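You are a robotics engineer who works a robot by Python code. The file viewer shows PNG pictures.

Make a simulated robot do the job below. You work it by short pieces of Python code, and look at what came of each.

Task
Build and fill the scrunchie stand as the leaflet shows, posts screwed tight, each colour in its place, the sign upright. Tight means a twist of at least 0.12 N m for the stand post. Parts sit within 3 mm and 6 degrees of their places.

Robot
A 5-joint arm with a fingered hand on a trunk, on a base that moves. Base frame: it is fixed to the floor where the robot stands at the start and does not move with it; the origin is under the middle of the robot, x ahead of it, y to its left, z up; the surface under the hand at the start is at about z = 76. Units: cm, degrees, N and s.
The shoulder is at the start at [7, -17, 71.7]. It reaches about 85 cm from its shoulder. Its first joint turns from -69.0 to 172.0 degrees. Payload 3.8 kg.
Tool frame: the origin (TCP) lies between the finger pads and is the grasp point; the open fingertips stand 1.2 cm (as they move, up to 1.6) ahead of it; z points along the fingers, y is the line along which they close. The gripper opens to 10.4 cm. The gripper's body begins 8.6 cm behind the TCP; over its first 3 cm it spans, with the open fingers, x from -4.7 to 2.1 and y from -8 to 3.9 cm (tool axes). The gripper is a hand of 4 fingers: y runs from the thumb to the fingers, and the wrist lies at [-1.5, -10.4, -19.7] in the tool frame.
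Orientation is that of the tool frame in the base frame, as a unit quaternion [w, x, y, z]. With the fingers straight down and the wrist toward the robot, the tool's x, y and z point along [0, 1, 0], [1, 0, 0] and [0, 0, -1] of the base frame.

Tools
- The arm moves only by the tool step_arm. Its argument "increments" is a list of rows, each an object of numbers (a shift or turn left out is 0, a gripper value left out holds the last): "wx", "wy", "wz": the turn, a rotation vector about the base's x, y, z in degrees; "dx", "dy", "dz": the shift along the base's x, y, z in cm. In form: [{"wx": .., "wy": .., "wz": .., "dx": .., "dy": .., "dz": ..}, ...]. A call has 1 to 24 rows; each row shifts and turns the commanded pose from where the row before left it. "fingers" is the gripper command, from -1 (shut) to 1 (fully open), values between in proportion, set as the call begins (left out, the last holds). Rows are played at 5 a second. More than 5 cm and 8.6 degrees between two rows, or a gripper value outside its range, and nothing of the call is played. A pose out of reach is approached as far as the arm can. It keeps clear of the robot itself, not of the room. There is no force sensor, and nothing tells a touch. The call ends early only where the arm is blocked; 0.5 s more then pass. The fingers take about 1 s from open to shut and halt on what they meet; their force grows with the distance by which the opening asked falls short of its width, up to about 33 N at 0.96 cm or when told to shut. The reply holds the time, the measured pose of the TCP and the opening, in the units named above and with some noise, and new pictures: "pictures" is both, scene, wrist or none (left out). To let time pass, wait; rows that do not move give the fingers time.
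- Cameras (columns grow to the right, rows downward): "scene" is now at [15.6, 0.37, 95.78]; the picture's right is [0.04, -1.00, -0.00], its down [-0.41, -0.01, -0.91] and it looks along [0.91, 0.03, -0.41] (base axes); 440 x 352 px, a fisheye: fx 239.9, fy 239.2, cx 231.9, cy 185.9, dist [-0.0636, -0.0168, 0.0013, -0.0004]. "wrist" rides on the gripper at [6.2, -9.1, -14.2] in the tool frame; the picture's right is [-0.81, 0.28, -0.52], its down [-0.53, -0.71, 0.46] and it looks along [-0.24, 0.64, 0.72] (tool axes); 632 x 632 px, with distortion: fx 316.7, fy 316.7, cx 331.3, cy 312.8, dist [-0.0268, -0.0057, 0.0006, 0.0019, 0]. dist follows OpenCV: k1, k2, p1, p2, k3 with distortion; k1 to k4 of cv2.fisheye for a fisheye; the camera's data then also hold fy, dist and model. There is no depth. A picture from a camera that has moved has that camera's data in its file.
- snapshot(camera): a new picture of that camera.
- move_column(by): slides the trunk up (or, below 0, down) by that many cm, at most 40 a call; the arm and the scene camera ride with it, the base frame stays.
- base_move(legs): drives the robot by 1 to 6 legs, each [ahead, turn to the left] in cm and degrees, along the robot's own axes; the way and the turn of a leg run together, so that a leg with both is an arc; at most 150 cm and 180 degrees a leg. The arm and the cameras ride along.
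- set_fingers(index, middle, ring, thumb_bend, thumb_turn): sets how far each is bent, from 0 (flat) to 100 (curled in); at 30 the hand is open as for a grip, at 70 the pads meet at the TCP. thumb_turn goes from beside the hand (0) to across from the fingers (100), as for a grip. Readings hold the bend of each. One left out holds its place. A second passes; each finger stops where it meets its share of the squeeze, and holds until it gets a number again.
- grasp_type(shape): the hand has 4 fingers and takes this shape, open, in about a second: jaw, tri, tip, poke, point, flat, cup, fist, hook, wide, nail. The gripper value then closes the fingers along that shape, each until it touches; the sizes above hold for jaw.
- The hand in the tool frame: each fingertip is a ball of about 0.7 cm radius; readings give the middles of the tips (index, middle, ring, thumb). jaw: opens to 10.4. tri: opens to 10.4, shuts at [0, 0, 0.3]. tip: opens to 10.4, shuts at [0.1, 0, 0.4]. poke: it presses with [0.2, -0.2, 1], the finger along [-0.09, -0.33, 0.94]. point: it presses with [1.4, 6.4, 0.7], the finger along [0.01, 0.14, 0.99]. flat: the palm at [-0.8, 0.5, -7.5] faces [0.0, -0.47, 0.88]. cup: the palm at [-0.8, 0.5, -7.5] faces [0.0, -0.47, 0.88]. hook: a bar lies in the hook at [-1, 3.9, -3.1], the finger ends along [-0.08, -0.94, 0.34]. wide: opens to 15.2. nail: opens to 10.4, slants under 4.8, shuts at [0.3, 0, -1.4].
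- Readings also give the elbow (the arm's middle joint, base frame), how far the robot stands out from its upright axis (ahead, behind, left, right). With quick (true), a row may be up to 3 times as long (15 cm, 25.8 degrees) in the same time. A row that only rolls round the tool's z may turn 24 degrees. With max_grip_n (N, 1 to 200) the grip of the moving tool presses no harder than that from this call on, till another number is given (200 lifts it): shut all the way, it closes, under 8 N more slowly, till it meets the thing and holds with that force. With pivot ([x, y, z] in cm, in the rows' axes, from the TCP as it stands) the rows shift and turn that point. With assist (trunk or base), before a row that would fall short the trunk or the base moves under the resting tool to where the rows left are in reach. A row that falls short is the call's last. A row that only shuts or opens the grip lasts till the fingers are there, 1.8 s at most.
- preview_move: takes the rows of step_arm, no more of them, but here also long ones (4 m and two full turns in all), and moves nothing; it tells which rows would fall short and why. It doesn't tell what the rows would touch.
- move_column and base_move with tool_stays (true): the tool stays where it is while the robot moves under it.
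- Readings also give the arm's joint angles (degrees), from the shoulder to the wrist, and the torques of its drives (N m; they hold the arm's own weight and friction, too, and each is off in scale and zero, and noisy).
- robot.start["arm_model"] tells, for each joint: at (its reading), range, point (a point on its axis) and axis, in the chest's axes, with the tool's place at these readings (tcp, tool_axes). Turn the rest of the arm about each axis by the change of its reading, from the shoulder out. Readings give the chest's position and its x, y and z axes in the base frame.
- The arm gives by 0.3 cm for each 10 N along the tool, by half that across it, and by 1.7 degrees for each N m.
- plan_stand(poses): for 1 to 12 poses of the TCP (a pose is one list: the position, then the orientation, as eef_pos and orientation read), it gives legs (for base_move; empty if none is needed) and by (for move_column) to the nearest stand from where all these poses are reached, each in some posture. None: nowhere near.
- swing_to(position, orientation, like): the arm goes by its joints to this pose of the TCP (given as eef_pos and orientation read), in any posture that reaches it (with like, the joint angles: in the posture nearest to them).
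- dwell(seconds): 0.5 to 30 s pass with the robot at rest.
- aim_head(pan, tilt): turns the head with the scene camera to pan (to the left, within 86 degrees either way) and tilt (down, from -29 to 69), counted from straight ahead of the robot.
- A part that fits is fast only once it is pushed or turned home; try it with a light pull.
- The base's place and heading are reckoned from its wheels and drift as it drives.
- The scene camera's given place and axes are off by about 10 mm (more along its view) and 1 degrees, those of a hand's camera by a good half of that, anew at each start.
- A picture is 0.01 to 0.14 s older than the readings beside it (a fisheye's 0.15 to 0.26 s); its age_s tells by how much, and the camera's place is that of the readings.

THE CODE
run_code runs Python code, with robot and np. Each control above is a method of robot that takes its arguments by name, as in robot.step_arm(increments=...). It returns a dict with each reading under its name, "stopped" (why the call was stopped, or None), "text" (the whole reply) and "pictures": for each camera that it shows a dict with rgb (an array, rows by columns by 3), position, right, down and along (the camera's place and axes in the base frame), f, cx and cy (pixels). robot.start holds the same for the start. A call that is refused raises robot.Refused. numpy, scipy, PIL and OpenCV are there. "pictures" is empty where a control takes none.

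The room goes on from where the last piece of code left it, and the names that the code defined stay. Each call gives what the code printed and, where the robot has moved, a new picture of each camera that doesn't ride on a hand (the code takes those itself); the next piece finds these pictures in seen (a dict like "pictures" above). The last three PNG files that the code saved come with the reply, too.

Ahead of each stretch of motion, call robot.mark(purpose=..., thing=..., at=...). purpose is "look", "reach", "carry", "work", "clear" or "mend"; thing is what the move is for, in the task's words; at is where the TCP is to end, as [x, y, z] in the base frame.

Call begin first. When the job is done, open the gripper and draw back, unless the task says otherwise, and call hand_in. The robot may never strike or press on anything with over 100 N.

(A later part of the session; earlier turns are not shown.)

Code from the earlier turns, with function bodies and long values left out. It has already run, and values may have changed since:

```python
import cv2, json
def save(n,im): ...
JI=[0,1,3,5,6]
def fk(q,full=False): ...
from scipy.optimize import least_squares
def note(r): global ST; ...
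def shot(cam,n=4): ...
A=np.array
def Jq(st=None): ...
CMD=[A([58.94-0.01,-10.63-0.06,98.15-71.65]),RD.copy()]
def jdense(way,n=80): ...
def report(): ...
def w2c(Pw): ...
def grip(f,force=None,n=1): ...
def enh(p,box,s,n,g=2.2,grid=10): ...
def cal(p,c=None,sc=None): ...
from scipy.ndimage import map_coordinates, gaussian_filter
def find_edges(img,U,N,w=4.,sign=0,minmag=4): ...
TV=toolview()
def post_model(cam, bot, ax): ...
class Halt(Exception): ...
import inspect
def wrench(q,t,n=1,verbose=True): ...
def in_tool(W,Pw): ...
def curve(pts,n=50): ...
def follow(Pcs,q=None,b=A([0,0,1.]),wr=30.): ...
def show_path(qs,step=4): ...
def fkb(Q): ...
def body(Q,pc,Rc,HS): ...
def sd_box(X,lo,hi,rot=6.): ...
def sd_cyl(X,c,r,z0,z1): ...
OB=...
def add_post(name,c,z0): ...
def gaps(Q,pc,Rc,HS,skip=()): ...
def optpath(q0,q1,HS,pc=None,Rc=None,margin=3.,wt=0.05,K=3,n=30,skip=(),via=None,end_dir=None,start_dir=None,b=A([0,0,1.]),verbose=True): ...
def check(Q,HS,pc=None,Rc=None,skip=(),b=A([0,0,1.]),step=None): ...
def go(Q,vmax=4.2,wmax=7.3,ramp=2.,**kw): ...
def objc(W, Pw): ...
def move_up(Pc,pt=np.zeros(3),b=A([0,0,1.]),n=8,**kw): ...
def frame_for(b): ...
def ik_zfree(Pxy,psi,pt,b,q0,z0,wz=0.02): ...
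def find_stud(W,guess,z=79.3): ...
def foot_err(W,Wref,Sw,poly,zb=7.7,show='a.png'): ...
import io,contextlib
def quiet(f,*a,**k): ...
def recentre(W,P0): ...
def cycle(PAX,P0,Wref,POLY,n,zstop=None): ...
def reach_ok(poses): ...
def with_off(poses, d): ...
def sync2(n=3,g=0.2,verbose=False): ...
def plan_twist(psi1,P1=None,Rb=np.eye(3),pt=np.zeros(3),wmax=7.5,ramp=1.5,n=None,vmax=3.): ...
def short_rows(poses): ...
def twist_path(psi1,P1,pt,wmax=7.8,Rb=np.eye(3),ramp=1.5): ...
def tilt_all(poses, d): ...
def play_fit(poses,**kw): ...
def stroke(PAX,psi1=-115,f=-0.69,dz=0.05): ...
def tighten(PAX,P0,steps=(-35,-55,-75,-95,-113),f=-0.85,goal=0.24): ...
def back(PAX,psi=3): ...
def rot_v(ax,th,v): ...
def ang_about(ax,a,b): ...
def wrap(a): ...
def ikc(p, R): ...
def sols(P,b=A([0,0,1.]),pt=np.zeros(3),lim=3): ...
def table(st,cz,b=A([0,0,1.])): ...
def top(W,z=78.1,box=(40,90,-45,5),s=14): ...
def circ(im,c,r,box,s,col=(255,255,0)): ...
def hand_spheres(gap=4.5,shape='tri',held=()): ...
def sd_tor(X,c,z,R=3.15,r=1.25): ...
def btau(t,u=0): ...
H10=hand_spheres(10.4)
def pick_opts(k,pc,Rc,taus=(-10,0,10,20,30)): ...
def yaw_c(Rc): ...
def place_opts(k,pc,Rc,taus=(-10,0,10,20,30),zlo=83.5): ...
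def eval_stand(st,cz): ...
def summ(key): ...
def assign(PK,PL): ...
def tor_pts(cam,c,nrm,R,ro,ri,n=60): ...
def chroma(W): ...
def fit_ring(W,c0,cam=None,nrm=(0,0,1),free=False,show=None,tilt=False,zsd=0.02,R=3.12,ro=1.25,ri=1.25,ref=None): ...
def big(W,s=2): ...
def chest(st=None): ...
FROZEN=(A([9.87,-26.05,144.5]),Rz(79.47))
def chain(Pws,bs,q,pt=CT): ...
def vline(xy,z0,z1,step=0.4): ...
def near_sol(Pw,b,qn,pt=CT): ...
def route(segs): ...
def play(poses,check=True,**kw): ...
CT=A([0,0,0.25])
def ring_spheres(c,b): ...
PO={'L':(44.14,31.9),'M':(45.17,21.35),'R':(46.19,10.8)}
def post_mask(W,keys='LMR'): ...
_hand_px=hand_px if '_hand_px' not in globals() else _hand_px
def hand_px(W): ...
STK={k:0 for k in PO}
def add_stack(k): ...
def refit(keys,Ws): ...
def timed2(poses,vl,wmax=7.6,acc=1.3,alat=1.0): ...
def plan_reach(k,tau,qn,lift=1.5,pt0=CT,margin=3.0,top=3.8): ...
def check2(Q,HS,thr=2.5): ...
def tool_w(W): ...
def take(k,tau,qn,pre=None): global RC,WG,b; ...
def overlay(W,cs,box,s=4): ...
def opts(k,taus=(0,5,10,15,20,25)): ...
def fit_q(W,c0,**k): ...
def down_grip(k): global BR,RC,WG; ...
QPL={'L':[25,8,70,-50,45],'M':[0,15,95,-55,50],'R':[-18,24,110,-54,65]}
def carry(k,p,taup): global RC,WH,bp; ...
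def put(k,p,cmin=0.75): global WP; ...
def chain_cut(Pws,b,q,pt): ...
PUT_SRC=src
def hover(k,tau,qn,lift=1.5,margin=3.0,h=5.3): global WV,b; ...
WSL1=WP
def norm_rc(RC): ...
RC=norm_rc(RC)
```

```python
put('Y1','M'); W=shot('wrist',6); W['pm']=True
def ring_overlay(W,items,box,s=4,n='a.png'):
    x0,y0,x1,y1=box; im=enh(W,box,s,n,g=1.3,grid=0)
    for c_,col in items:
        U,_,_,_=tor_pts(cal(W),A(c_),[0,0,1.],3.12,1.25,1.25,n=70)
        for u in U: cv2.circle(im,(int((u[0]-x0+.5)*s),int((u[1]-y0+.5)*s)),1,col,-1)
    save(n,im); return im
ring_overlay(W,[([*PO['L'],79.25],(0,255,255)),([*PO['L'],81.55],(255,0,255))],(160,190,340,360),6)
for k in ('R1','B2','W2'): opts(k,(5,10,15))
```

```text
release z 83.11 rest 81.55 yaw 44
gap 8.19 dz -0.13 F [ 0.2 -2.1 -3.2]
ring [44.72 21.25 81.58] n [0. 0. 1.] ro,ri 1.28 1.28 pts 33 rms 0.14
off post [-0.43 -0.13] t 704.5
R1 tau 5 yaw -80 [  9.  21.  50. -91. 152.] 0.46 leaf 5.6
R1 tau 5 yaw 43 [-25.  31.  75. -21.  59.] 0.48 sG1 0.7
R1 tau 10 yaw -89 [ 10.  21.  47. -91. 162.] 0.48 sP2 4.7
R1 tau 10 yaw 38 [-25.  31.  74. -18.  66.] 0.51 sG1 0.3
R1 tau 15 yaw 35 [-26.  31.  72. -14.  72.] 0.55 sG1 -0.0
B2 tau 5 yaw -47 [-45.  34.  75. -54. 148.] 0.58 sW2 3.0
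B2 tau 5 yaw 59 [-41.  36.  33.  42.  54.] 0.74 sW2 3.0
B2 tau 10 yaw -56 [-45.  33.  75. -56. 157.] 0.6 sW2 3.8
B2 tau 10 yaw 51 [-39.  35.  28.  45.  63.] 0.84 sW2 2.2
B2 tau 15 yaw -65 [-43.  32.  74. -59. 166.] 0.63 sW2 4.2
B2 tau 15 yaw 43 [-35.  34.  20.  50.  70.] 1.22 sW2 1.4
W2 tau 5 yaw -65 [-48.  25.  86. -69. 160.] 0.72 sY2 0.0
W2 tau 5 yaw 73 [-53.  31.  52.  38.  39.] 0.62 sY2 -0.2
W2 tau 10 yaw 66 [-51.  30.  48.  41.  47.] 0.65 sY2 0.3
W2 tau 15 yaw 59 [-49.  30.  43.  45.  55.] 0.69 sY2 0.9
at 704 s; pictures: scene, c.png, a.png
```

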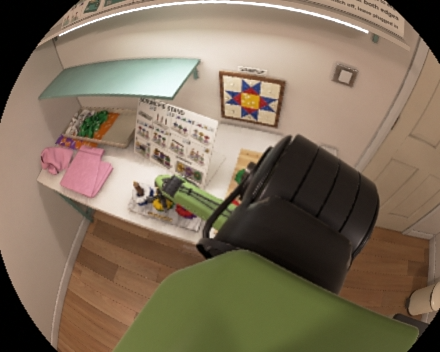

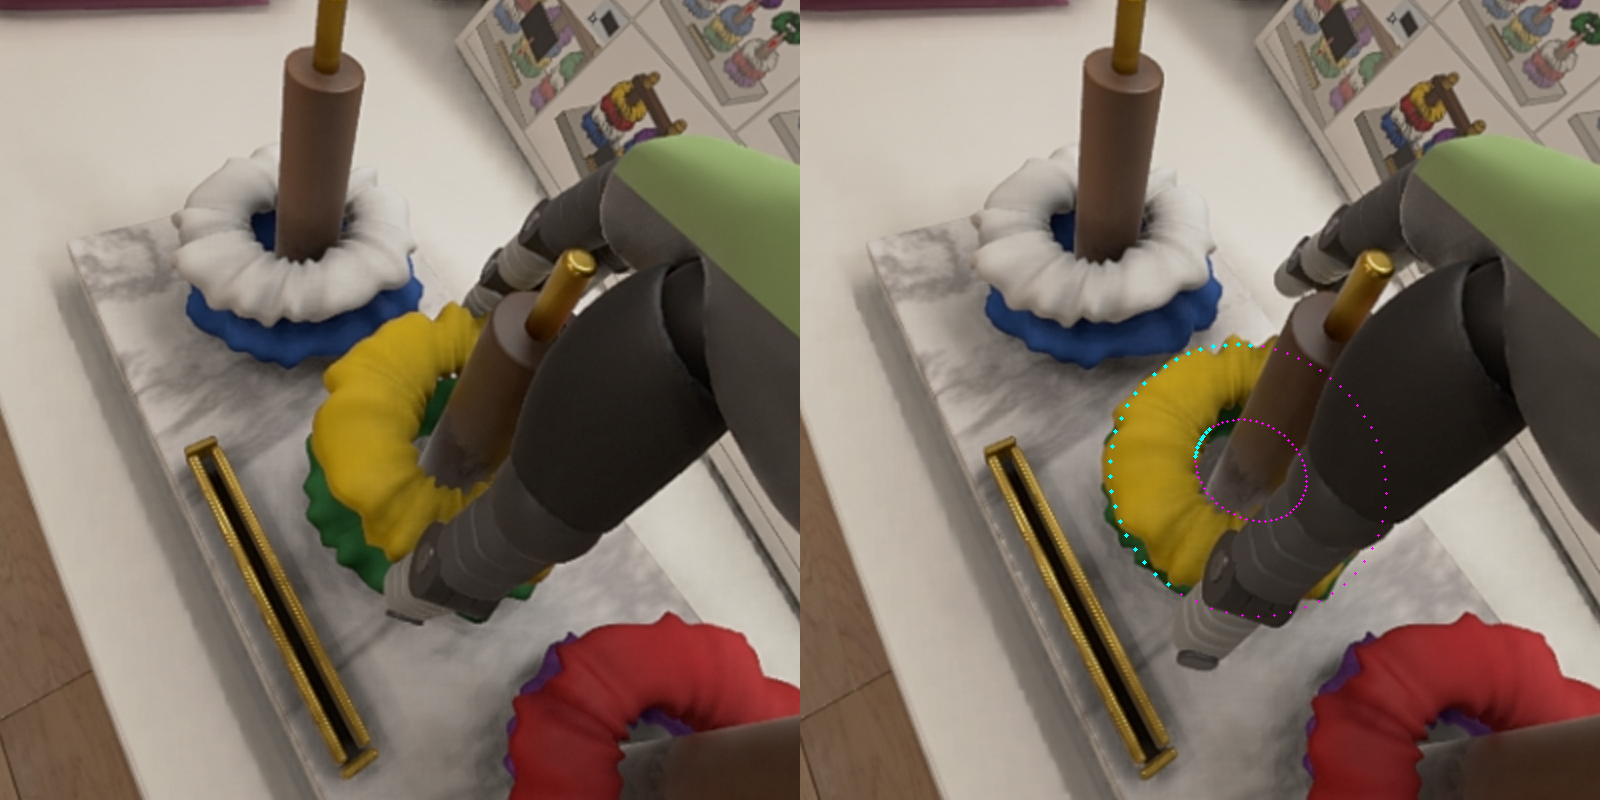

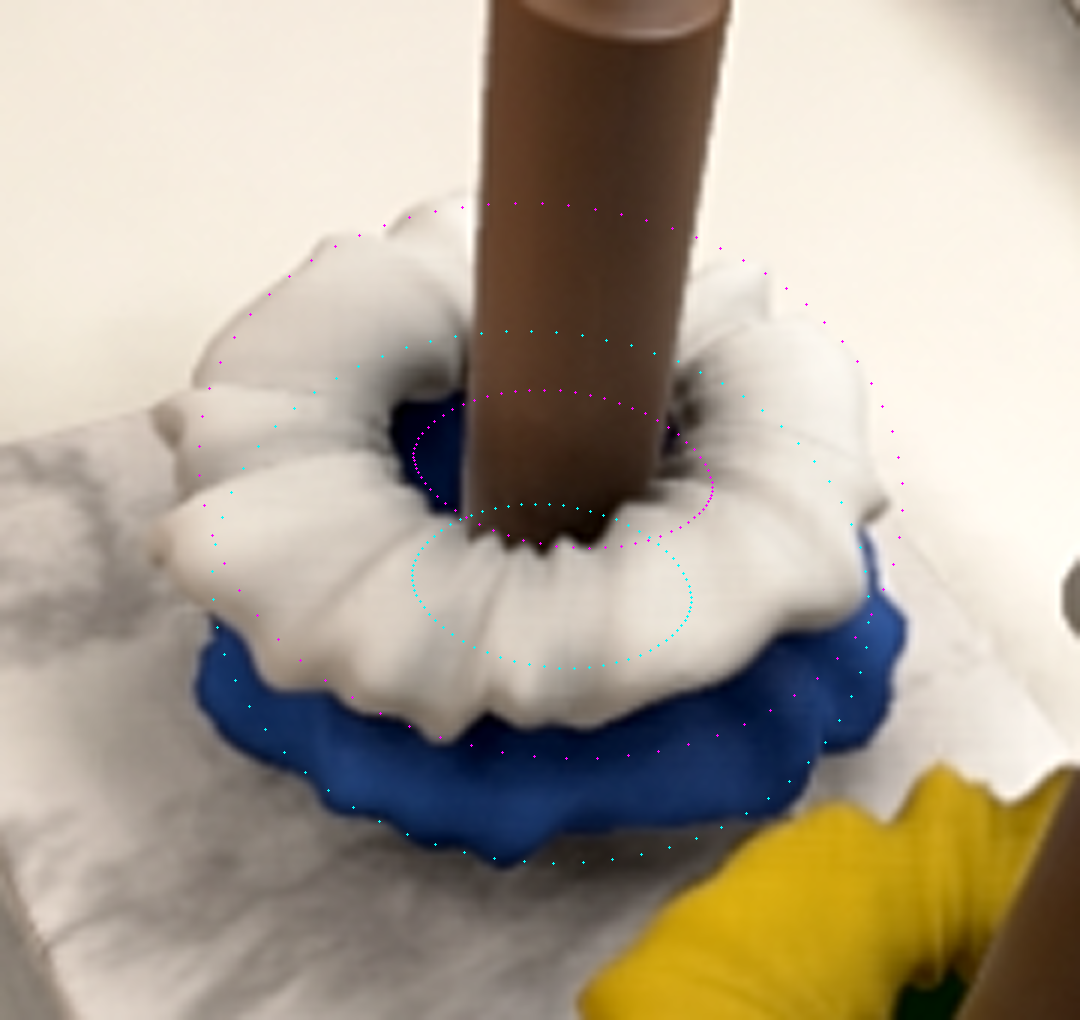

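```python
def post_fix(W,k):
    # place of post k as this picture sees it, from its upper part only
    cam=cal(W); img=gaussian_filter(W['rgbf'],(0.5,0.5,0)); hm=_hand_px(W); x=np.zeros(2); P=A([*PO[k],78.1]); UPv=A([0,0,1.])
    for w in (4,2.5,1.5):
        U,N,tag=post_model(cam,P+[*x,0],UPv); E,ok=find_edges(img,U,N,w,sign=0,minmag=8); Ui=np.clip(U.round().astype(int),0,631); ok&=(hm[Ui[:,1],Ui[:,0]]==0)&(tag>0)&(U>2).all(1)&(U<629).all(1)
        fr=np.r_[np.zeros(21),np.tile(np.linspace(0.03,0.98,26),2),np.ones(21)]; ok&=fr>min(0.85,0.24*STK[k]+0.1)
        so=least_squares(lambda y:np.r_[((E-post_model(cam,P+[*y,0],UPv)[0])*N).sum(1)[ok]/0.4,y/0.3],x,loss='cauchy'); x=so.x
    return P[:2]+x
def ring_off(W,k,layer,show=None,z=None):
    W=dict(W); W['pm']=True; P=post_fix(W,k); buf=io.StringIO()
    with contextlib.redirect_stdout(buf): f=fit_ring(W,[*P,z or 79.25+2.3*layer],show=show,zsd=0.02)
    v=cal(W)['position']-A([*P,80]); print(k,layer,'post',(P-PO[k]).round(2),'ring-post',None if f is None else (f[0][:2]-P).round(2),buf.getvalue().split('pts')[-1].strip(),'view',(v[:2]/v[2]).round(2))
im=big(WH); ring_off(WH,'R',1,im); ring_off(WH,'L',1,im); save('a.png',im[450:,300:1000])
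ring_off(W,'M',1); ring_off(W,'R',1); ring_off(WSL1,'L',0); ring_off(WSL1,'M',0); ring_off(WSL1,'R',0)
```

```text
R 1 post [ 0.07 -0.06] ring-post [-0.23  0.18] 55 rms 0.21 view [-0.33  0.18]
L 1 post [0.07 0.01] ring-post [-0.26  0.35] 26 rms 0.12 view [-0.26 -0.52]
M 1 post [-0.02  0.02] ring-post [-0.41 -0.13] 33 rms 0.14 view [-0.44 -0.28]
R 1 post [ 0.04 -0.1 ] ring-post [-0.36  0.22] 42 rms 0.2 view [-0.49  0.26]
L 0 post [0.03 0.19] ring-post [-0.08 -0.27] 49 rms 0.22 view [-0.38 -0.86]
M 0 post [-0.11 -0.04] ring-post [-0.09  0.12] 36 rms 0.19 view [-0.43 -0.31]
R 0 post [ 0.07 -0.14] ring-post [-0.06 -0.05] 50 rms 0.21 view [-0.49  0.24]
at 704 s; pictures: a.png
```

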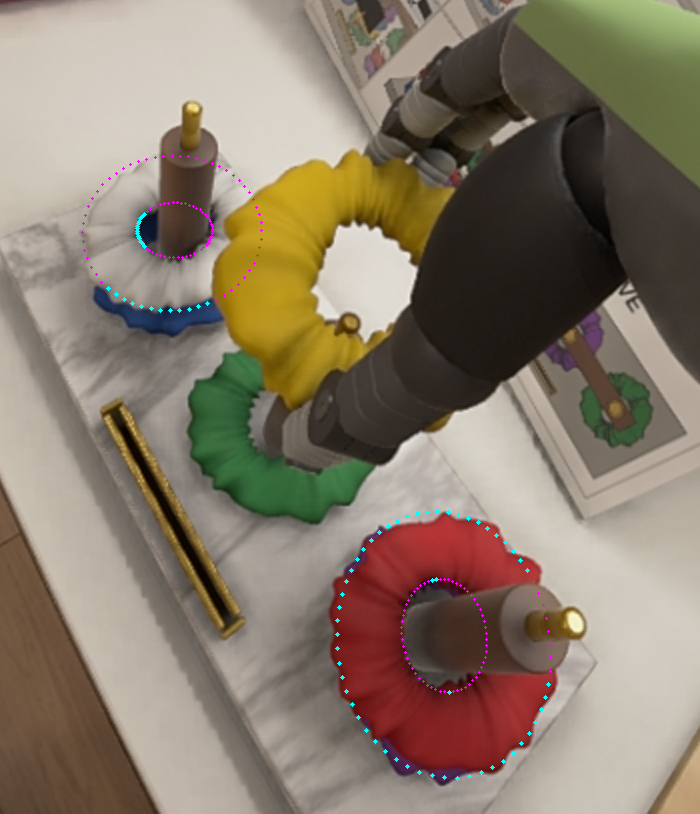

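```python
ims=[]
for V,box in ((W,(170,205,330,345)),(WH,(180,285,300,390))):
    P=post_fix(V,'L'); s=900//(box[2]-box[0])
    im=ring_overlay(V,[([P[0]-0.26,P[1]+0.35,81.55],(255,0,0)),([P[0]-0.1,P[1]+0.6,81.05],(0,200,0)),([P[0]-0.35,P[1],82.0],(0,0,255))],box,s); ims.append(cv2.resize(im,(900,790)))
save('a.png',np.hstack(ims))
for z in (81.05,81.55,82.05): ring_off(W,'L',1,z=z); ring_off(WH,'L',1,z=z)
```

```text
L 1 post [-0.01  0.09] ring-post [-0.12  0.64] 33 rms 0.16 view [-0.38 -0.82]
L 1 post [0.07 0.01] ring-post [-0.18  0.59] 26 rms 0.12 view [-0.26 -0.52]
L 1 post [-0.01  0.09] ring-post [-0.25  0.27] 34 rms 0.16 view [-0.38 -0.82]
L 1 post [0.07 0.01] ring-post [-0.26  0.35] 26 rms 0.12 view [-0.26 -0.52]
L 1 post [-0.01  0.09] ring-post [-0.39 -0.1 ] 33 rms 0.16 view [-0.38 -0.82]
L 1 post [0.07 0.01] ring-post [-0.34  0.07] 29 rms 0.12 view [-0.26 -0.52]
at 704 s; pictures: a.png
```

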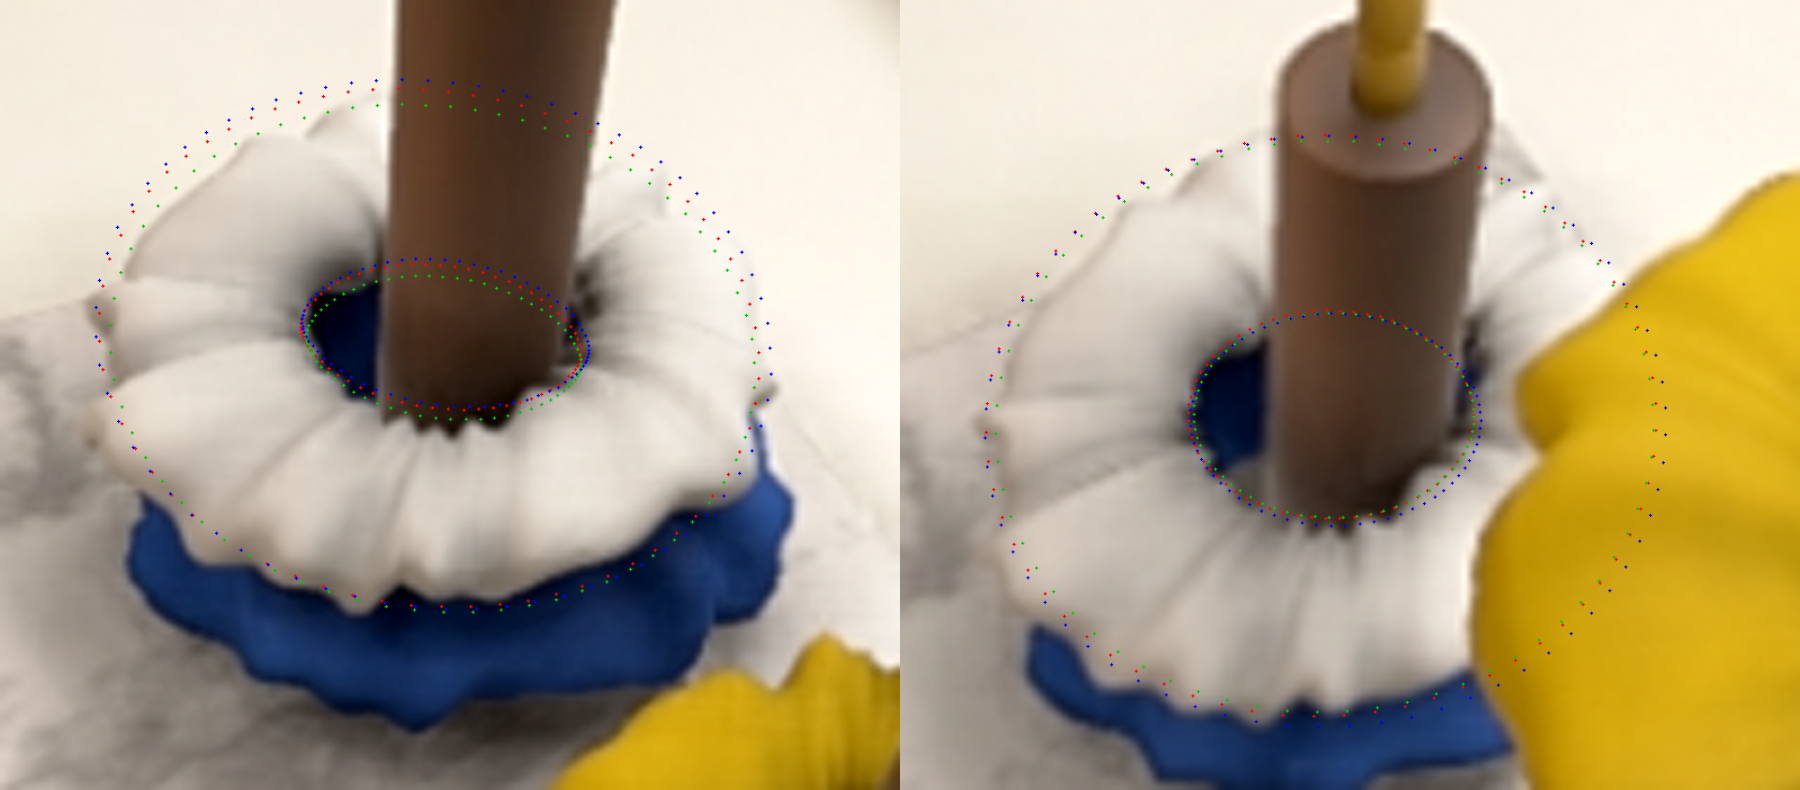

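```python
pc,Rc=chest(); Pw_=A(PO['L'])+[-0.17,0.5]
for P_,lab in ((Pw_,'at ring'),(A(PO['L']),'centred')):
  for t in (16,19,22,25,28):
    row=[]
    for z in (81.2,81.6,82.0,82.4):
        S=[s for s in sols(w2c([*P_,z]),btau(t),CT) if s[1][0]>-35 and s[1][4]<90]
        if not S: row.append('-'); continue
        g,_,_=gaps(S[0][1][None],pc,Rc,H10); row.append('%.1f/%.1f e%d'%(g['pL'].min(),g['pM'].min(),S[0][1][2]))
    print(lab,t,row)
for cz in (132,138):
  pcc=A([pc[0],pc[1],cz])
  for t in (-40,-30,16,22,28):
    for a,q,s in sols(Rc.T@(A([*PO['L'],81.5])-pcc),btau(t),CT):
        g,_,_=gaps(q[None],pcc,Rc,H10); print(cz,t,round(a+79.5),q.round(0),g['pL'].min().round(1),g['pM'].min().round(1))
```

```text
at ring 16 ['-', '-', '0.0/1.7 e16', '0.1/2.0 e23']
at ring 19 ['-', '-', '0.4/1.1 e19', '0.4/1.4 e25']
at ring 22 ['-', '-', '0.8/0.5 e21', '0.8/0.8 e26']
at ring 25 ['-', '1.0/-0.5 e15', '1.2/-0.1 e22', '1.2/0.2 e27']
at ring 28 ['-', '1.2/-1.1 e16', '1.4/-0.8 e23', '1.6/-0.4 e27']
centred 16 ['-', '0.2/1.0 e17', '0.2/1.3 e23', '0.3/1.7 e27']
centred 19 ['-', '0.7/0.5 e20', '0.7/0.8 e25', '0.7/1.1 e29']
centred 22 ['-', '1.0/-0.1 e22', '1.1/0.2 e26', '1.1/0.6 e30']
centred 25 ['1.1/-1.1 e15', '1.3/-0.7 e22', '1.5/-0.4 e27', '1.6/0.0 e30']
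centred 28 ['1.4/-1.7 e15', '1.5/-1.3 e23', '1.7/-0.9 e27', '1.9/-0.5 e31']
132 -40 116 [ 17.   4.  74. -38. -50.] 0.2 2.0
132 -30 108 [ 20.   4.  72. -46. -38.] -1.0 2.4
132 16 47 [ 22.   8.  71. -53.  37.] 0.2 0.9
132 22 41 [ 20.   8.  72. -50.  46.] 1.0 -0.3
132 28 37 [ 18.   9.  73. -46.  53.] 1.5 -1.4
138 -40 116 [ 19.   3.  58. -25. -50.] 0.2 2.0
138 -30 108 [ 22.   4.  57. -33. -39.] -1.0 2.4
138 16 48 [ 24.   7.  55. -40.  36.] 0.2 0.9
138 22 42 [ 22.   8.  56. -37.  44.] 1.0 -0.2
138 28 38 [ 20.   8.  57. -33.  52.] 1.5 -1.4
at 704 s; pictures: none, as the robot has not moved
```

```python
ZL=lambda i:79.1+1.98*i
for k in PO: OB['k'+k]=lambda X,k=k:np.min([sd_tor(X,PO[k],ZL(i)) for i in range(STK[k])],0)
def add_stack(k): STK[k]+=1
def goto(qt,HS,lift=1.5,margin=3.0,vias=True,end_dir=None,b=A([0,0,1.]),wt=0.,need=2.3,skip=()):
    pc,Rc=chest(); p0=pc+Rc@(CMD[0]+CMD[1]@CT); bc=CMD[1].T@A([0,0,-1.]); up=chain(vline(p0[:2],p0[2],p0[2]+lift),bc,Jq()) if lift else [Jq()]; best=None
    for via in (None,[chain_cut(vline(p0[:2],p0[2],max(94,p0[2]+3)),bc,Jq(),CT)[-1]]):
        Qf=optpath(up[-1],qt,HS,wt=wt,b=b,margin=margin,start_dir=[0,0,1] if lift else None,end_dir=end_dir,K=4,n=40,verbose=False,via=via,skip=skip); g,p,_=gaps(A(Qf),pc,Rc,HS,skip); m=np.min([v.min(1) for v in g.values()],0)
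        d0=np.linalg.norm(p-p[0],axis=1); d1=np.linalg.norm(p-p[-1],axis=1); sc=(m-np.minimum(need,np.minimum(m[0]+0.15*d0,m[-1]+0.15*d1))).min(); L=np.linalg.norm(np.diff(p,axis=0),axis=1).sum()
        if best is None or sc>best[0]: best=(sc,Qf,L)
        if sc>-0.3: break
    sc,Qf,L=best; check2(Qf,HS,2.8); print('  slack',round(sc,2),'len',round(L))
    if sc<-0.6: raise Halt('clearance')
    return ([(up,2.5)] if lift else [])+[(Qf,4.3)]
b=btau(21); qt=near_sol([*Pw_,92.0],b,QPL['L']); segs=goto(qt,H10)
robot.mark(purpose="mend", thing="white scrunchie on the left post (off centre)", at=[*map(float,Pw_),82.2])
r=play(route(segs)); WA=shot('wrist',8); im=big(WA)
for z in (80.6,81.05,81.55): ring_off(WA,'L',1,z=z,show=im if z==81.05 else None)
for z in (81.05,): ring_off(WA,'M',1,z=z,show=im)
save('a.png',im[500:1264,300:1000]); enh(WA,(230,310,380,460),6,'b.png',g=1.0)
```

```text
gaps {'pM': 1.9, 'kM': 2.5} zmax 92.3
  slack 0.0 len 14
L 1 post [ 0.01 -0.21] ring-post [-0.21  0.52] 15 rms 0.09 view [-0.28 -0.21]
L 1 post [ 0.01 -0.21] ring-post [-0.26  0.24] 4 rms 0.11 view [-0.28 -0.21]
L 1 post [ 0.01 -0.21] ring-post [-0.55  0.1 ] 14 rms 0.05 view [-0.28 -0.21]
M 1 post [-0.   -0.23] ring-post [-0.27  0.21] 48 rms 0.18 view [-0.32  0.16]
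at 707 s; pictures: scene, a.png, b.png
```

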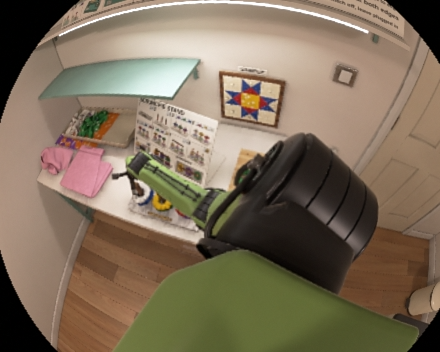

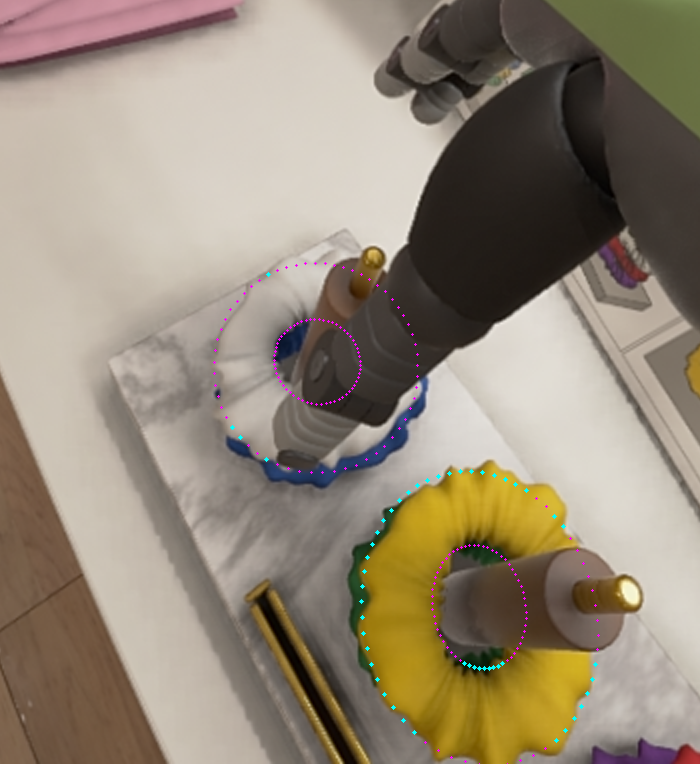

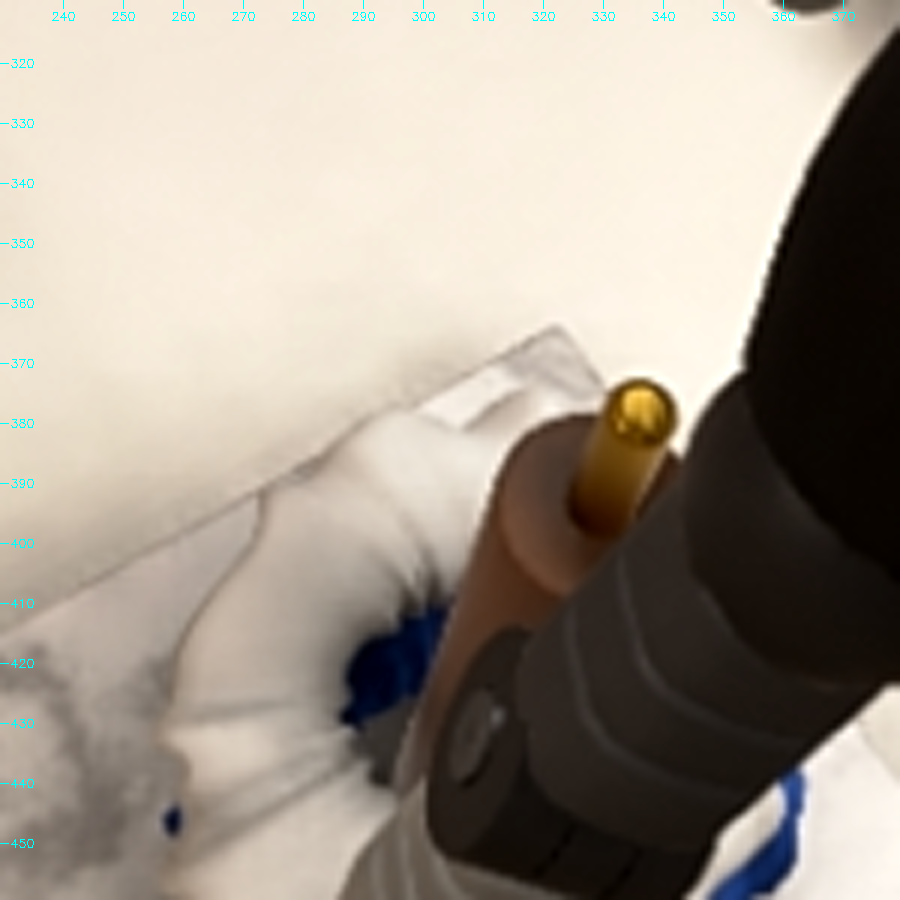

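```python
def cmdw(W,Pw):
    pc,Rc=chest(); return pc+Rc@objc(W,Pw)
def column(by):
    global FROZEN
    r=note(robot.move_column(by=float(by)))
    if FROZEN is not None: FROZEN=(FROZEN[0]+[0,0,by],FROZEN[1])
    return r
PLw=cmdw(WA,[*post_fix(WA,'L'),88.5]); print(PLw.round(2)); tgt=PLw[:2]+[-0.2,0.42]
r=column(-3.0); print(r['chest position'],r['eef_pos'])
dn=chain(vline(tgt,89.0,81.95),b,Jq()); check2(dn,H10,1.5)
r=play(route([(jdense([Jq(),dn[0]],3),1.2),(dn,1.6)])); report(); print(wrench(Jq(),A(r['joint torques'])[JI])[0].round(1)); WB=shot('wrist',6); im=big(WB); ring_off(WB,'L',1,z=81.05,show=im); save('a.png',im[300:1100,300:1000])
print(in_tool(WB,[*post_fix(WB,'L'),81.1]).round(2))
```

```text
[43.95 31.66 88.57]
[9.91, -25.93, 141.87] [44.02, 32.37, 89.35]
  gaps {'pL': 0.6, 'pM': 0.5, 'kL': 0.7} zmax 89.3
meas-cmd [ 0.01 -0.18 -0.13] [ 0.1 -0.  -0. ] meas-fk [-0.04 -0.17  0.08] [0.1 0.1 0. ] yaw 44.1 z axis [-0.252  0.258 -0.933]
[-0.1  1.9  2.1  0.  -0.   0. ]
L 1 post [ 0.04 -0.04] ring-post [-0.13  0.36] 20 rms 0.11 view [-0.43 -0.35]
[-0.65 -0.1   0.94]
at 710 s; pictures: scene, a.png
```

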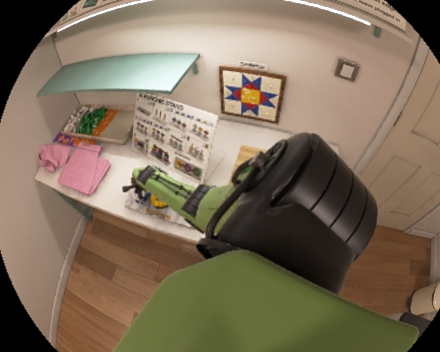

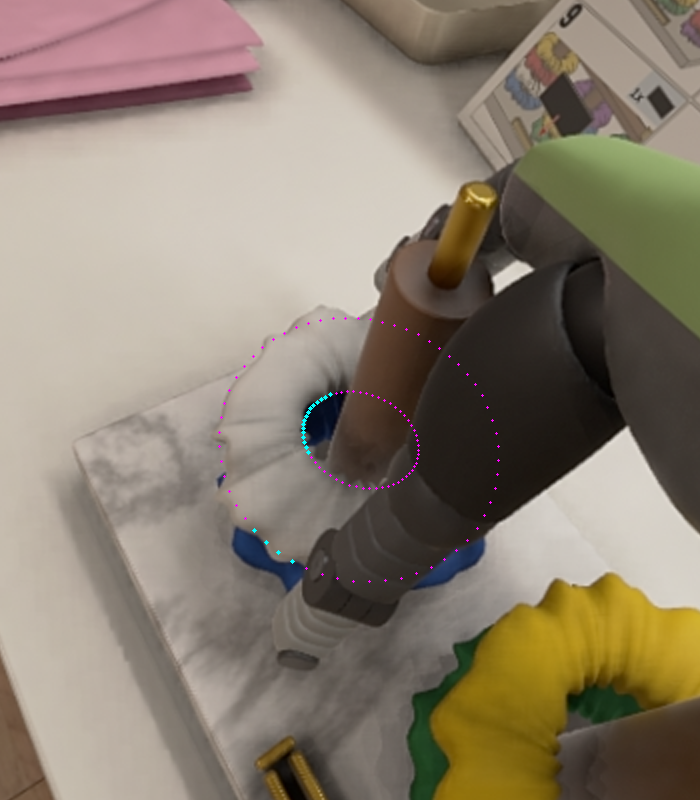

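```python
r=grip(0.48,6); print(r['finger_gap'],r['fingertips']); WC=shot('wrist',6); im2=big(WC); ring_off(WC,'L',1,z=81.05,show=im2); save('a.png',np.hstack([big(WB)[450:1000,450:900],im2[450:1000,450:900]]))
def track(Wa,Wb,pts,win=11):
    a=cv2.cvtColor(Wa['rgb'],cv2.COLOR_RGB2GRAY); b_=cv2.cvtColor(Wb['rgb'],cv2.COLOR_RGB2GRAY); b_=np.clip(b_*(a.mean()/b_.mean()),0,255).astype(np.uint8)
    p,st,_=cv2.calcOpticalFlowPyrLK(a,b_,A(pts,np.float32),None,winSize=(win,win),maxLevel=2); return (p-A(pts)).round(1)
print(track(WB,WC,[(260,368),(311,304),(283,320),(302,365),(290,430)]))
```

```text
8.57 [[0.91, 4.61, 0.41], [-0.91, 4.61, 0.41], [-2.44, -0.71, -5.9], [0.0, -5.03, 0.45]]
L 1 post [ 0.05 -0.05] ring-post [-0.23  0.22] 19 rms 0.11 view [-0.43 -0.35]
[[-0.4  5.7]
 [-2.3  3.4]
 [-1.7  3.9]
 [-0.6  4.3]
 [ 4.2 24.3]]
at 711 s; pictures: scene, a.png
```

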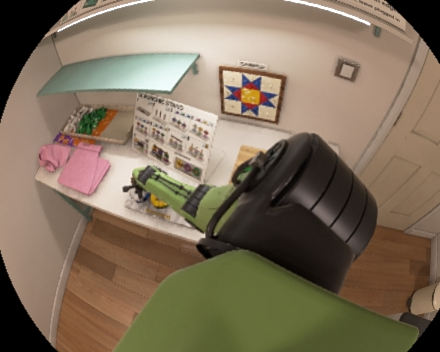

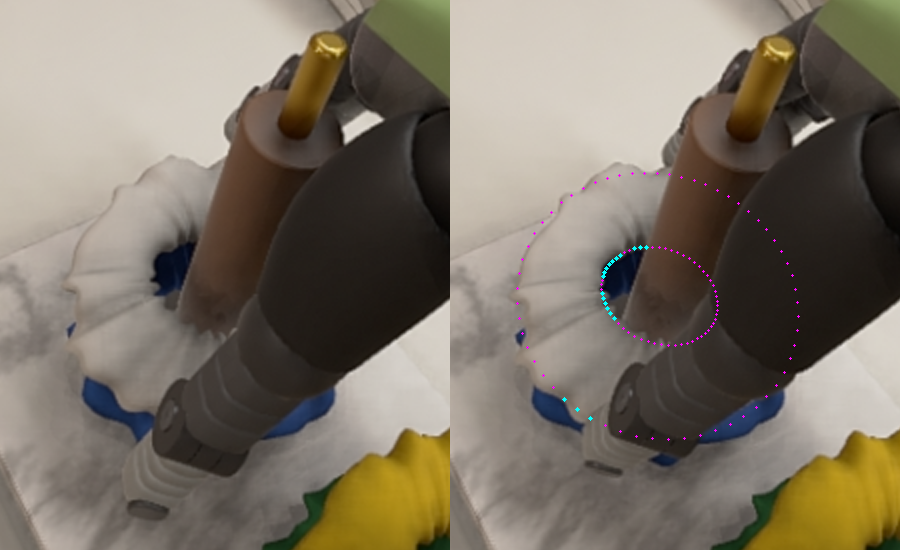

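```python
def hop(d,lift=0.35,down=0.25):
    pc,Rc=chest(); p0=pc+Rc@(CMD[0]+CMD[1]@CT); bc=CMD[1].T@A([0,0,-1.]); d=A([d[0],d[1],0])
    qs=chain([p0+[0,0,lift],p0+d+[0,0,lift],p0+d+[0,0,lift-down]],bc,Jq()); check2(qs,hand_spheres(8.3),1.2)
    return play([tuple(CMD)]+[fk(q) for q in qs])
r=hop([0.25,-0.3]); print(r['finger_gap']); WD=shot('wrist',6); im=big(WD); ring_off(WD,'L',1,z=81.15,show=im); print(track(WC,WD,[(260,372),(309,307),(281,324),(301,369)]))
save('a.png',np.hstack([big(WC)[450:1000,450:900],im[450:1000,450:900]]))
```

```text
gaps {'pL': 0.7, 'pM': 0.4, 'kL': -0.2} zmax 82.6
8.3
L 1 post [0.18 0.1 ] ring-post [-0.07 -0.08] 5 rms 0.19 view [-0.42 -0.36]
[[-0.2  0.1]
 [ 0.4  0. ]
 [ 0.2 -0.4]
 [-0.4  0.1]]
at 712 s; pictures: scene, a.png
```

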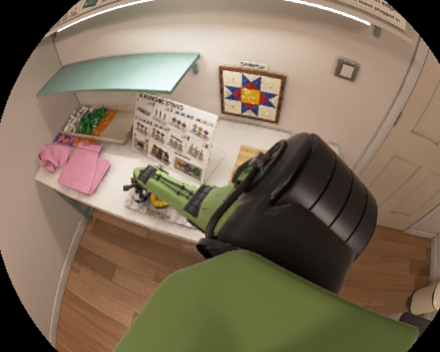

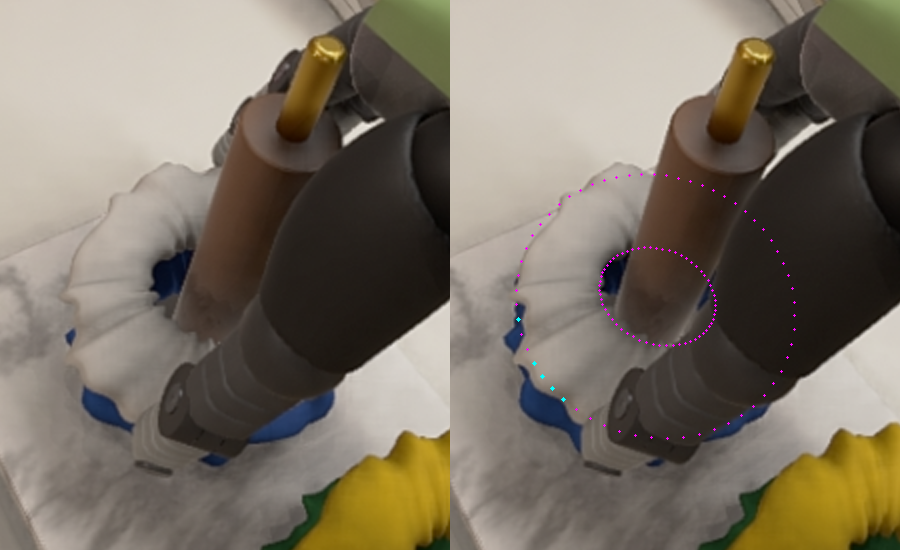

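```python
robot.mark(purpose="clear", thing="white scrunchie", at=[44,32,86])
r=grip(1.0,8); WE=shot('wrist',6); im=big(WE); ring_off(WE,'L',1,z=81.15,show=im); print(track(WD,WE,[(260,372),(309,307),(281,324),(301,369)]))
save('a.png',np.hstack([big(WD)[450:1000,450:900],im[450:1000,450:900]]))
sync2(g=0.2,verbose=True)
for k in ('R1','B2','W2'): opts(k,(0,3,6,10,15))
```

```text
L 1 post [-0.14 -0.24] ring-post [ 0.16 -0.31] 6 rms 0.12 view [-0.4  -0.34]
[[-0.2  3. ]
 [-0.8  2.4]
 [-0.3  2.3]
 [-0.1  2.4]]
sync2 dp [ 0.14 -0.02  0.  ] dR [-0.2  0.2  0.2]
R1 tau 0 yaw -67 [  3.  23.  65. -97. 139.] 0.46 sG1 4.2
R1 tau 0 yaw 48 [-28.  34.  84. -28.  55.] 0.42 sG1 1.2
R1 tau 3 yaw -71 [  3.  23.  64. -97. 145.] 0.46 sG1 4.7
R1 tau 3 yaw 44 [-28.  34.  84. -28.  60.] 0.43 sG1 0.9
R1 tau 6 yaw -77 [  3.  23.  64. -98. 151.] 0.47 sG1 5.3
R1 tau 6 yaw 41 [-29.  35.  84. -26.  65.] 0.43 sG1 0.6
R1 tau 10 yaw -84 [  5.  22.  62. -99. 159.] 0.48 sP2 5.1
R1 tau 10 yaw 38 [-29.  35.  83. -23.  70.] 0.46 sG1 0.3
R1 tau 15 yaw 36 [-30.  35.  81. -18.  76.] 0.5 sG1 0.0
B2 tau 0 yaw -35 [-52.  39.  83. -55. 141.] 0.61 sW2 1.8
B2 tau 0 yaw 76 [-50.  40.  46.  41.  43.] 0.68 sW2 4.7
B2 tau 3 yaw -40 [-52.  38.  83. -55. 146.] 0.6 sW2 2.3
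B2 tau 3 yaw 71 [-50.  40.  44.  42.  49.] 0.68 sW2 4.3
B2 tau 6 yaw -45 [-52.  38.  83. -56. 151.] 0.62 sW2 2.8
B2 tau 6 yaw 66 [-49.  40.  42.  43.  54.] 0.71 sW2 3.8
B2 tau 10 yaw -52 [-51.  37.  83. -58. 159.] 0.63 sW2 3.5
B2 tau 10 yaw 60 [-47.  39.  39.  45.  60.] 0.76 sW2 3.2
B2 tau 15 yaw -61 [-50.  36.  83. -61. 168.] 0.66 sW2 4.1
B2 tau 15 yaw 53 [-45.  38.  33.  49.  68.] 0.85 sW2 2.4
W2 tau 0 yaw -53 [-53.  29.  94. -71. 152.] 0.72 sY2 0.9
W2 tau 0 yaw 87 [-60.  35.  63.  36.  28.] 0.59 sY2 -0.6
W2 tau 3 yaw -58 [-53.  28.  94. -71. 157.] 0.72 sY2 0.5
W2 tau 3 yaw 83 [-60.  35.  62.  36.  33.] 0.59 sY2 -0.6
W2 tau 6 yaw -63 [-53.  28.  94. -72. 162.] 0.74 sY2 0.1
W2 tau 6 yaw 79 [-59.  35.  60.  38.  39.] 0.6 sY2 -0.5
W2 tau 10 yaw 73 [-58.  34.  57.  40.  45.] 0.62 sY2 -0.2
W2 tau 15 yaw 66 [-56.  34.  53.  43.  53.] 0.66 sY2 0.3
at 715 s; pictures: scene, a.png
```

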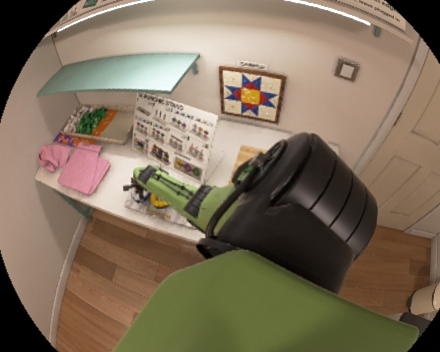

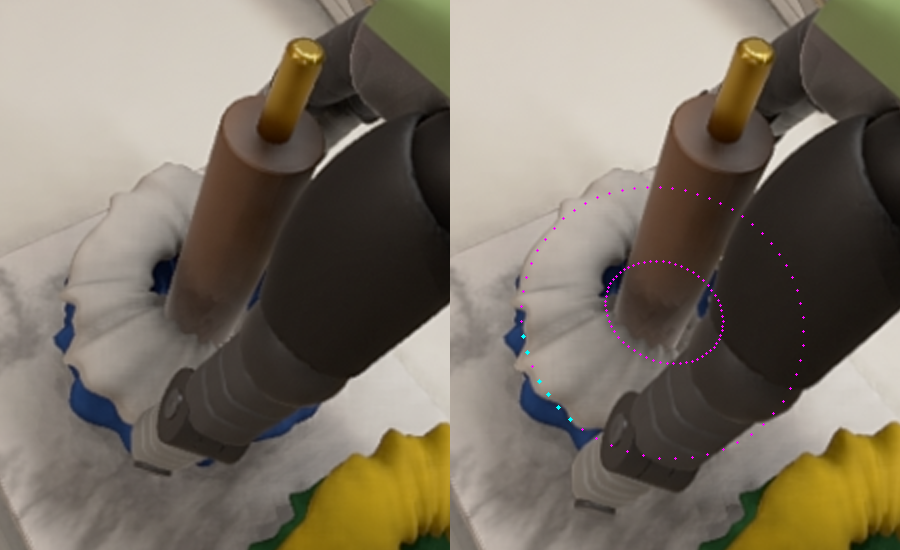

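```python
PICS=[('WA',WA),('WE',WE)]
def norm_rc(RC):
    v=A(RC)-TV['position']; r_=TV['position']+v*(0.45-TV['position'][2])/v[2]; return A([0.7*r_[0]+0.12,0.4*r_[1]+0.04,0.45])
exec(PUT_SRC.replace("zr=79.25+2.3*STK[p]","zr=ZL(STK[p])").replace("Wa=shot('wrist',2);","Wa=shot('wrist',4); PICS.append((k+'held',Wa));").replace("add_stack(p)","add_stack(p); PICS.append((k+'put',WP))"))
exec(inspect.getsource(carry).replace("if pts>40 and np.linalg.norm(rc-RC)<0.7: RC=(RC+rc)/2","PICS.append((k+'hover',WH))\n    if pts>40 and np.linalg.norm(rc-RC)<0.7: RC=(RC+norm_rc(rc))/2"))
hover('R1',8,[-29,35,84,-25,67]); PICS.append(('R1board',WV)); down_grip('R1'); RC=norm_rc(RC); carry('R1','L',16); print(RC)
ring_off(WH,'M',1,z=ZL(1))
```

```text
gaps {'pL': 1.5, 'pM': 1.9, 'kL': 1.6} zmax 92.4
  slack 0.0 len 50
ring [57.87 -5.98 77.9 ] n [-0. -0.  1.] ro,ri 1.27 1.26 pts 91 rms 0.21
rows 17 t 720.0 shift [ 0.19 -0.01] meas-cmd [ 0.22 -0.03 -0.08]
  gaps {'table': 0.7, 'board': 0.4, 'sG1': 0.3, 'sR1': 0.7} zmax 83.7
ring [57.73 -6.26 77.9 ] n [-0. -0.  1.] ro,ri 1.32 1.22 pts 65 rms 0.16
dz -0.01 ring in tool [-0.33 -0.25  0.47]
ring [57.92 -6.05 77.94] n [-0. -0.  1.] ro,ri 1.31 1.24 pts 61 rms 0.19
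gap 8.28 RC [-0.28  0.04  0.45] t 724.4
  gaps {'pL': 2.3, 'board': 2.9, 'sG1': 2.0} zmax 96.1
rows 16 gap 8.26 t 728.5 meas-cmd [-0.09 -0.03  0.24]
ring [44.22 31.98 93.95] n [ 0.1  -0.1   0.99] ro,ri 1.29 1.06 pts 61 rms 0.17
RC now [-0.26  0.2   0.39]
[-0.07702508  0.09600587  0.45      ]
M 1 post [-0.03 -0.04] ring-post [-0.25  0.19] 51 rms 0.17 view [-0.31  0.14]
at 728 s; pictures: scene, a.png, b.png
```

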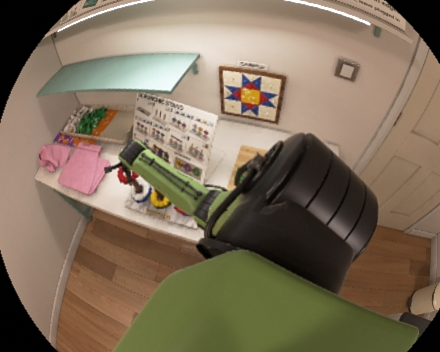

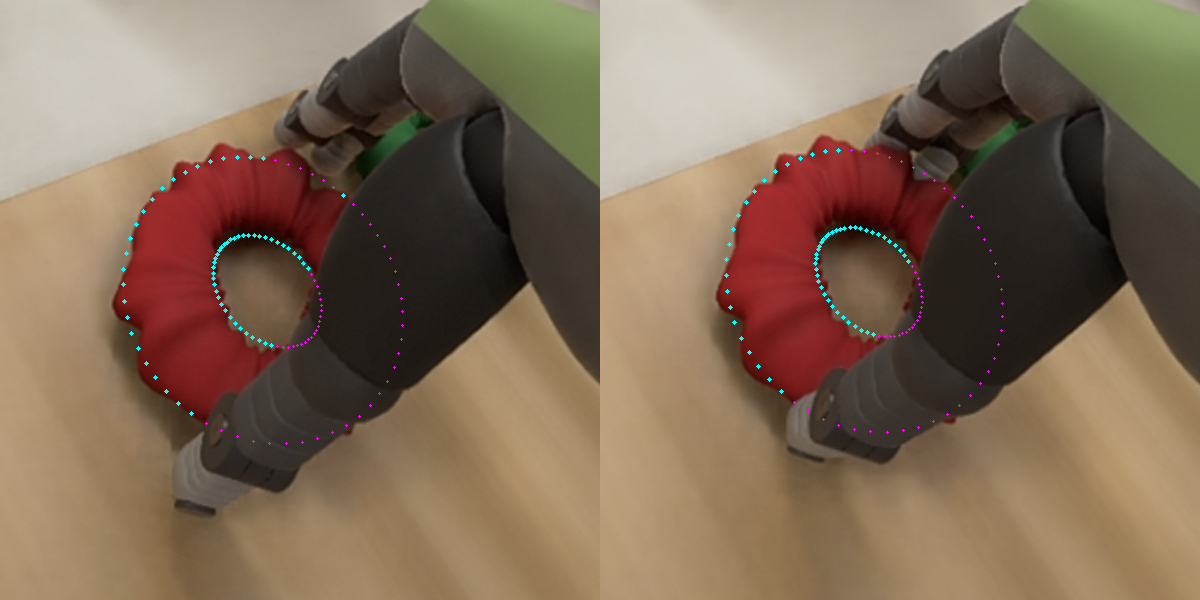

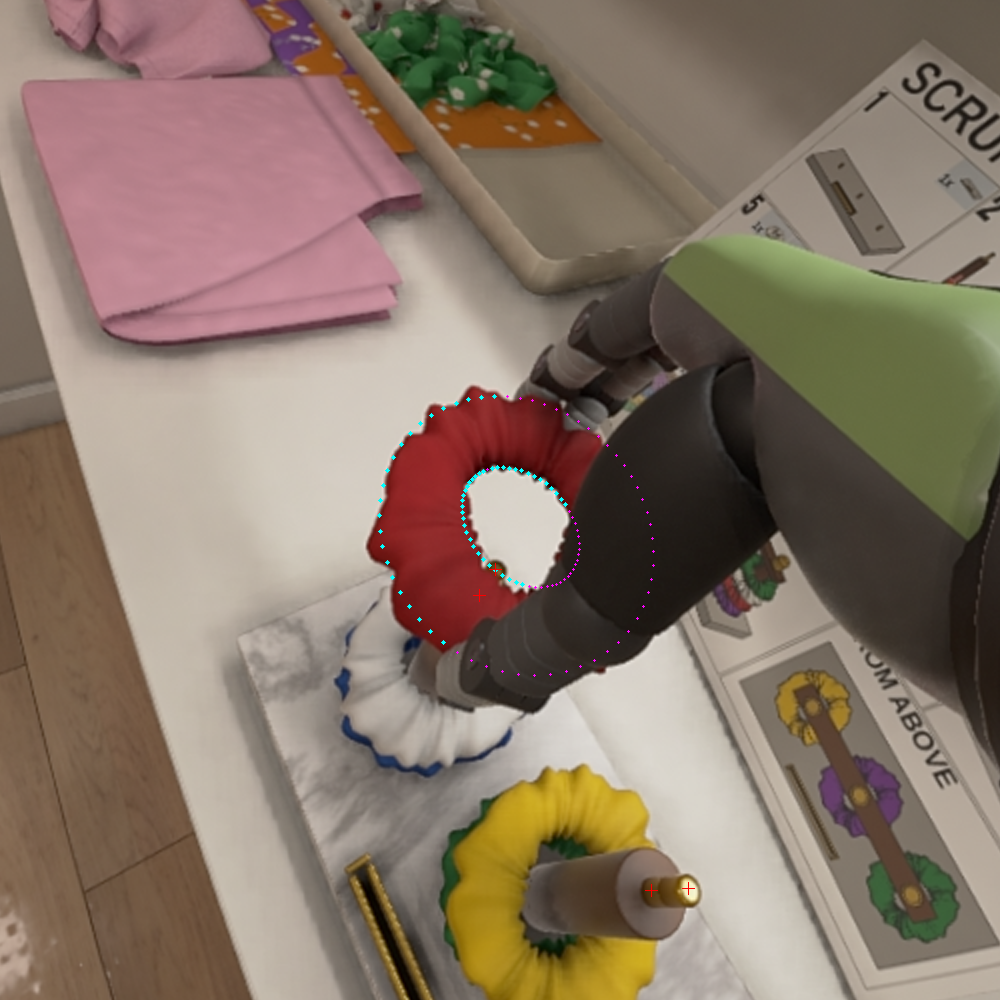

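```python
V=dict(PICS)['R1board']; items=[]
for k in PO:
    items+=[([*PO[k],79.1],(0,255,255)),([*PO[k],81.08],(255,0,255))]
ring_overlay(V,items,(20,90,260,330),4,'a.png')
for z in (80.6,81.0,81.4): ring_off(V,'R',1,z=z); ring_off(V,'M',1,z=z)
P=post_fix(WH,'M'); ring_overlay(WH,[([*(A(PO['L'])+P-A(PO['M'])),81.08],(255,0,255)),([*P,81.08],(0,0,255))],(230,380,420,620),4,'b.png')
```

```text
R 1 post [-0.06  0.56] ring-post [-0.    0.74] 26 rms 0.16 view [ 0.07 -1.07]
M 1 post [-0.04 -0.  ] ring-post [0.08 2.26] 17 rms 0.17 view [ 0.12 -1.59]
R 1 post [-0.06  0.56] ring-post [-0.04  0.34] 24 rms 0.17 view [ 0.07 -1.07]
M 1 post [-0.04 -0.  ] ring-post [0.02 1.53] 17 rms 0.19 view [ 0.12 -1.59]
R 1 post [-0.06  0.56] ring-post [-0.13 -0.08] 22 rms 0.17 view [ 0.07 -1.07]
M 1 post [-0.04 -0.  ] ring-post [-0.02  0.72] 16 rms 0.18 view [ 0.12 -1.59]
at 728 s; pictures: a.png, b.png
```

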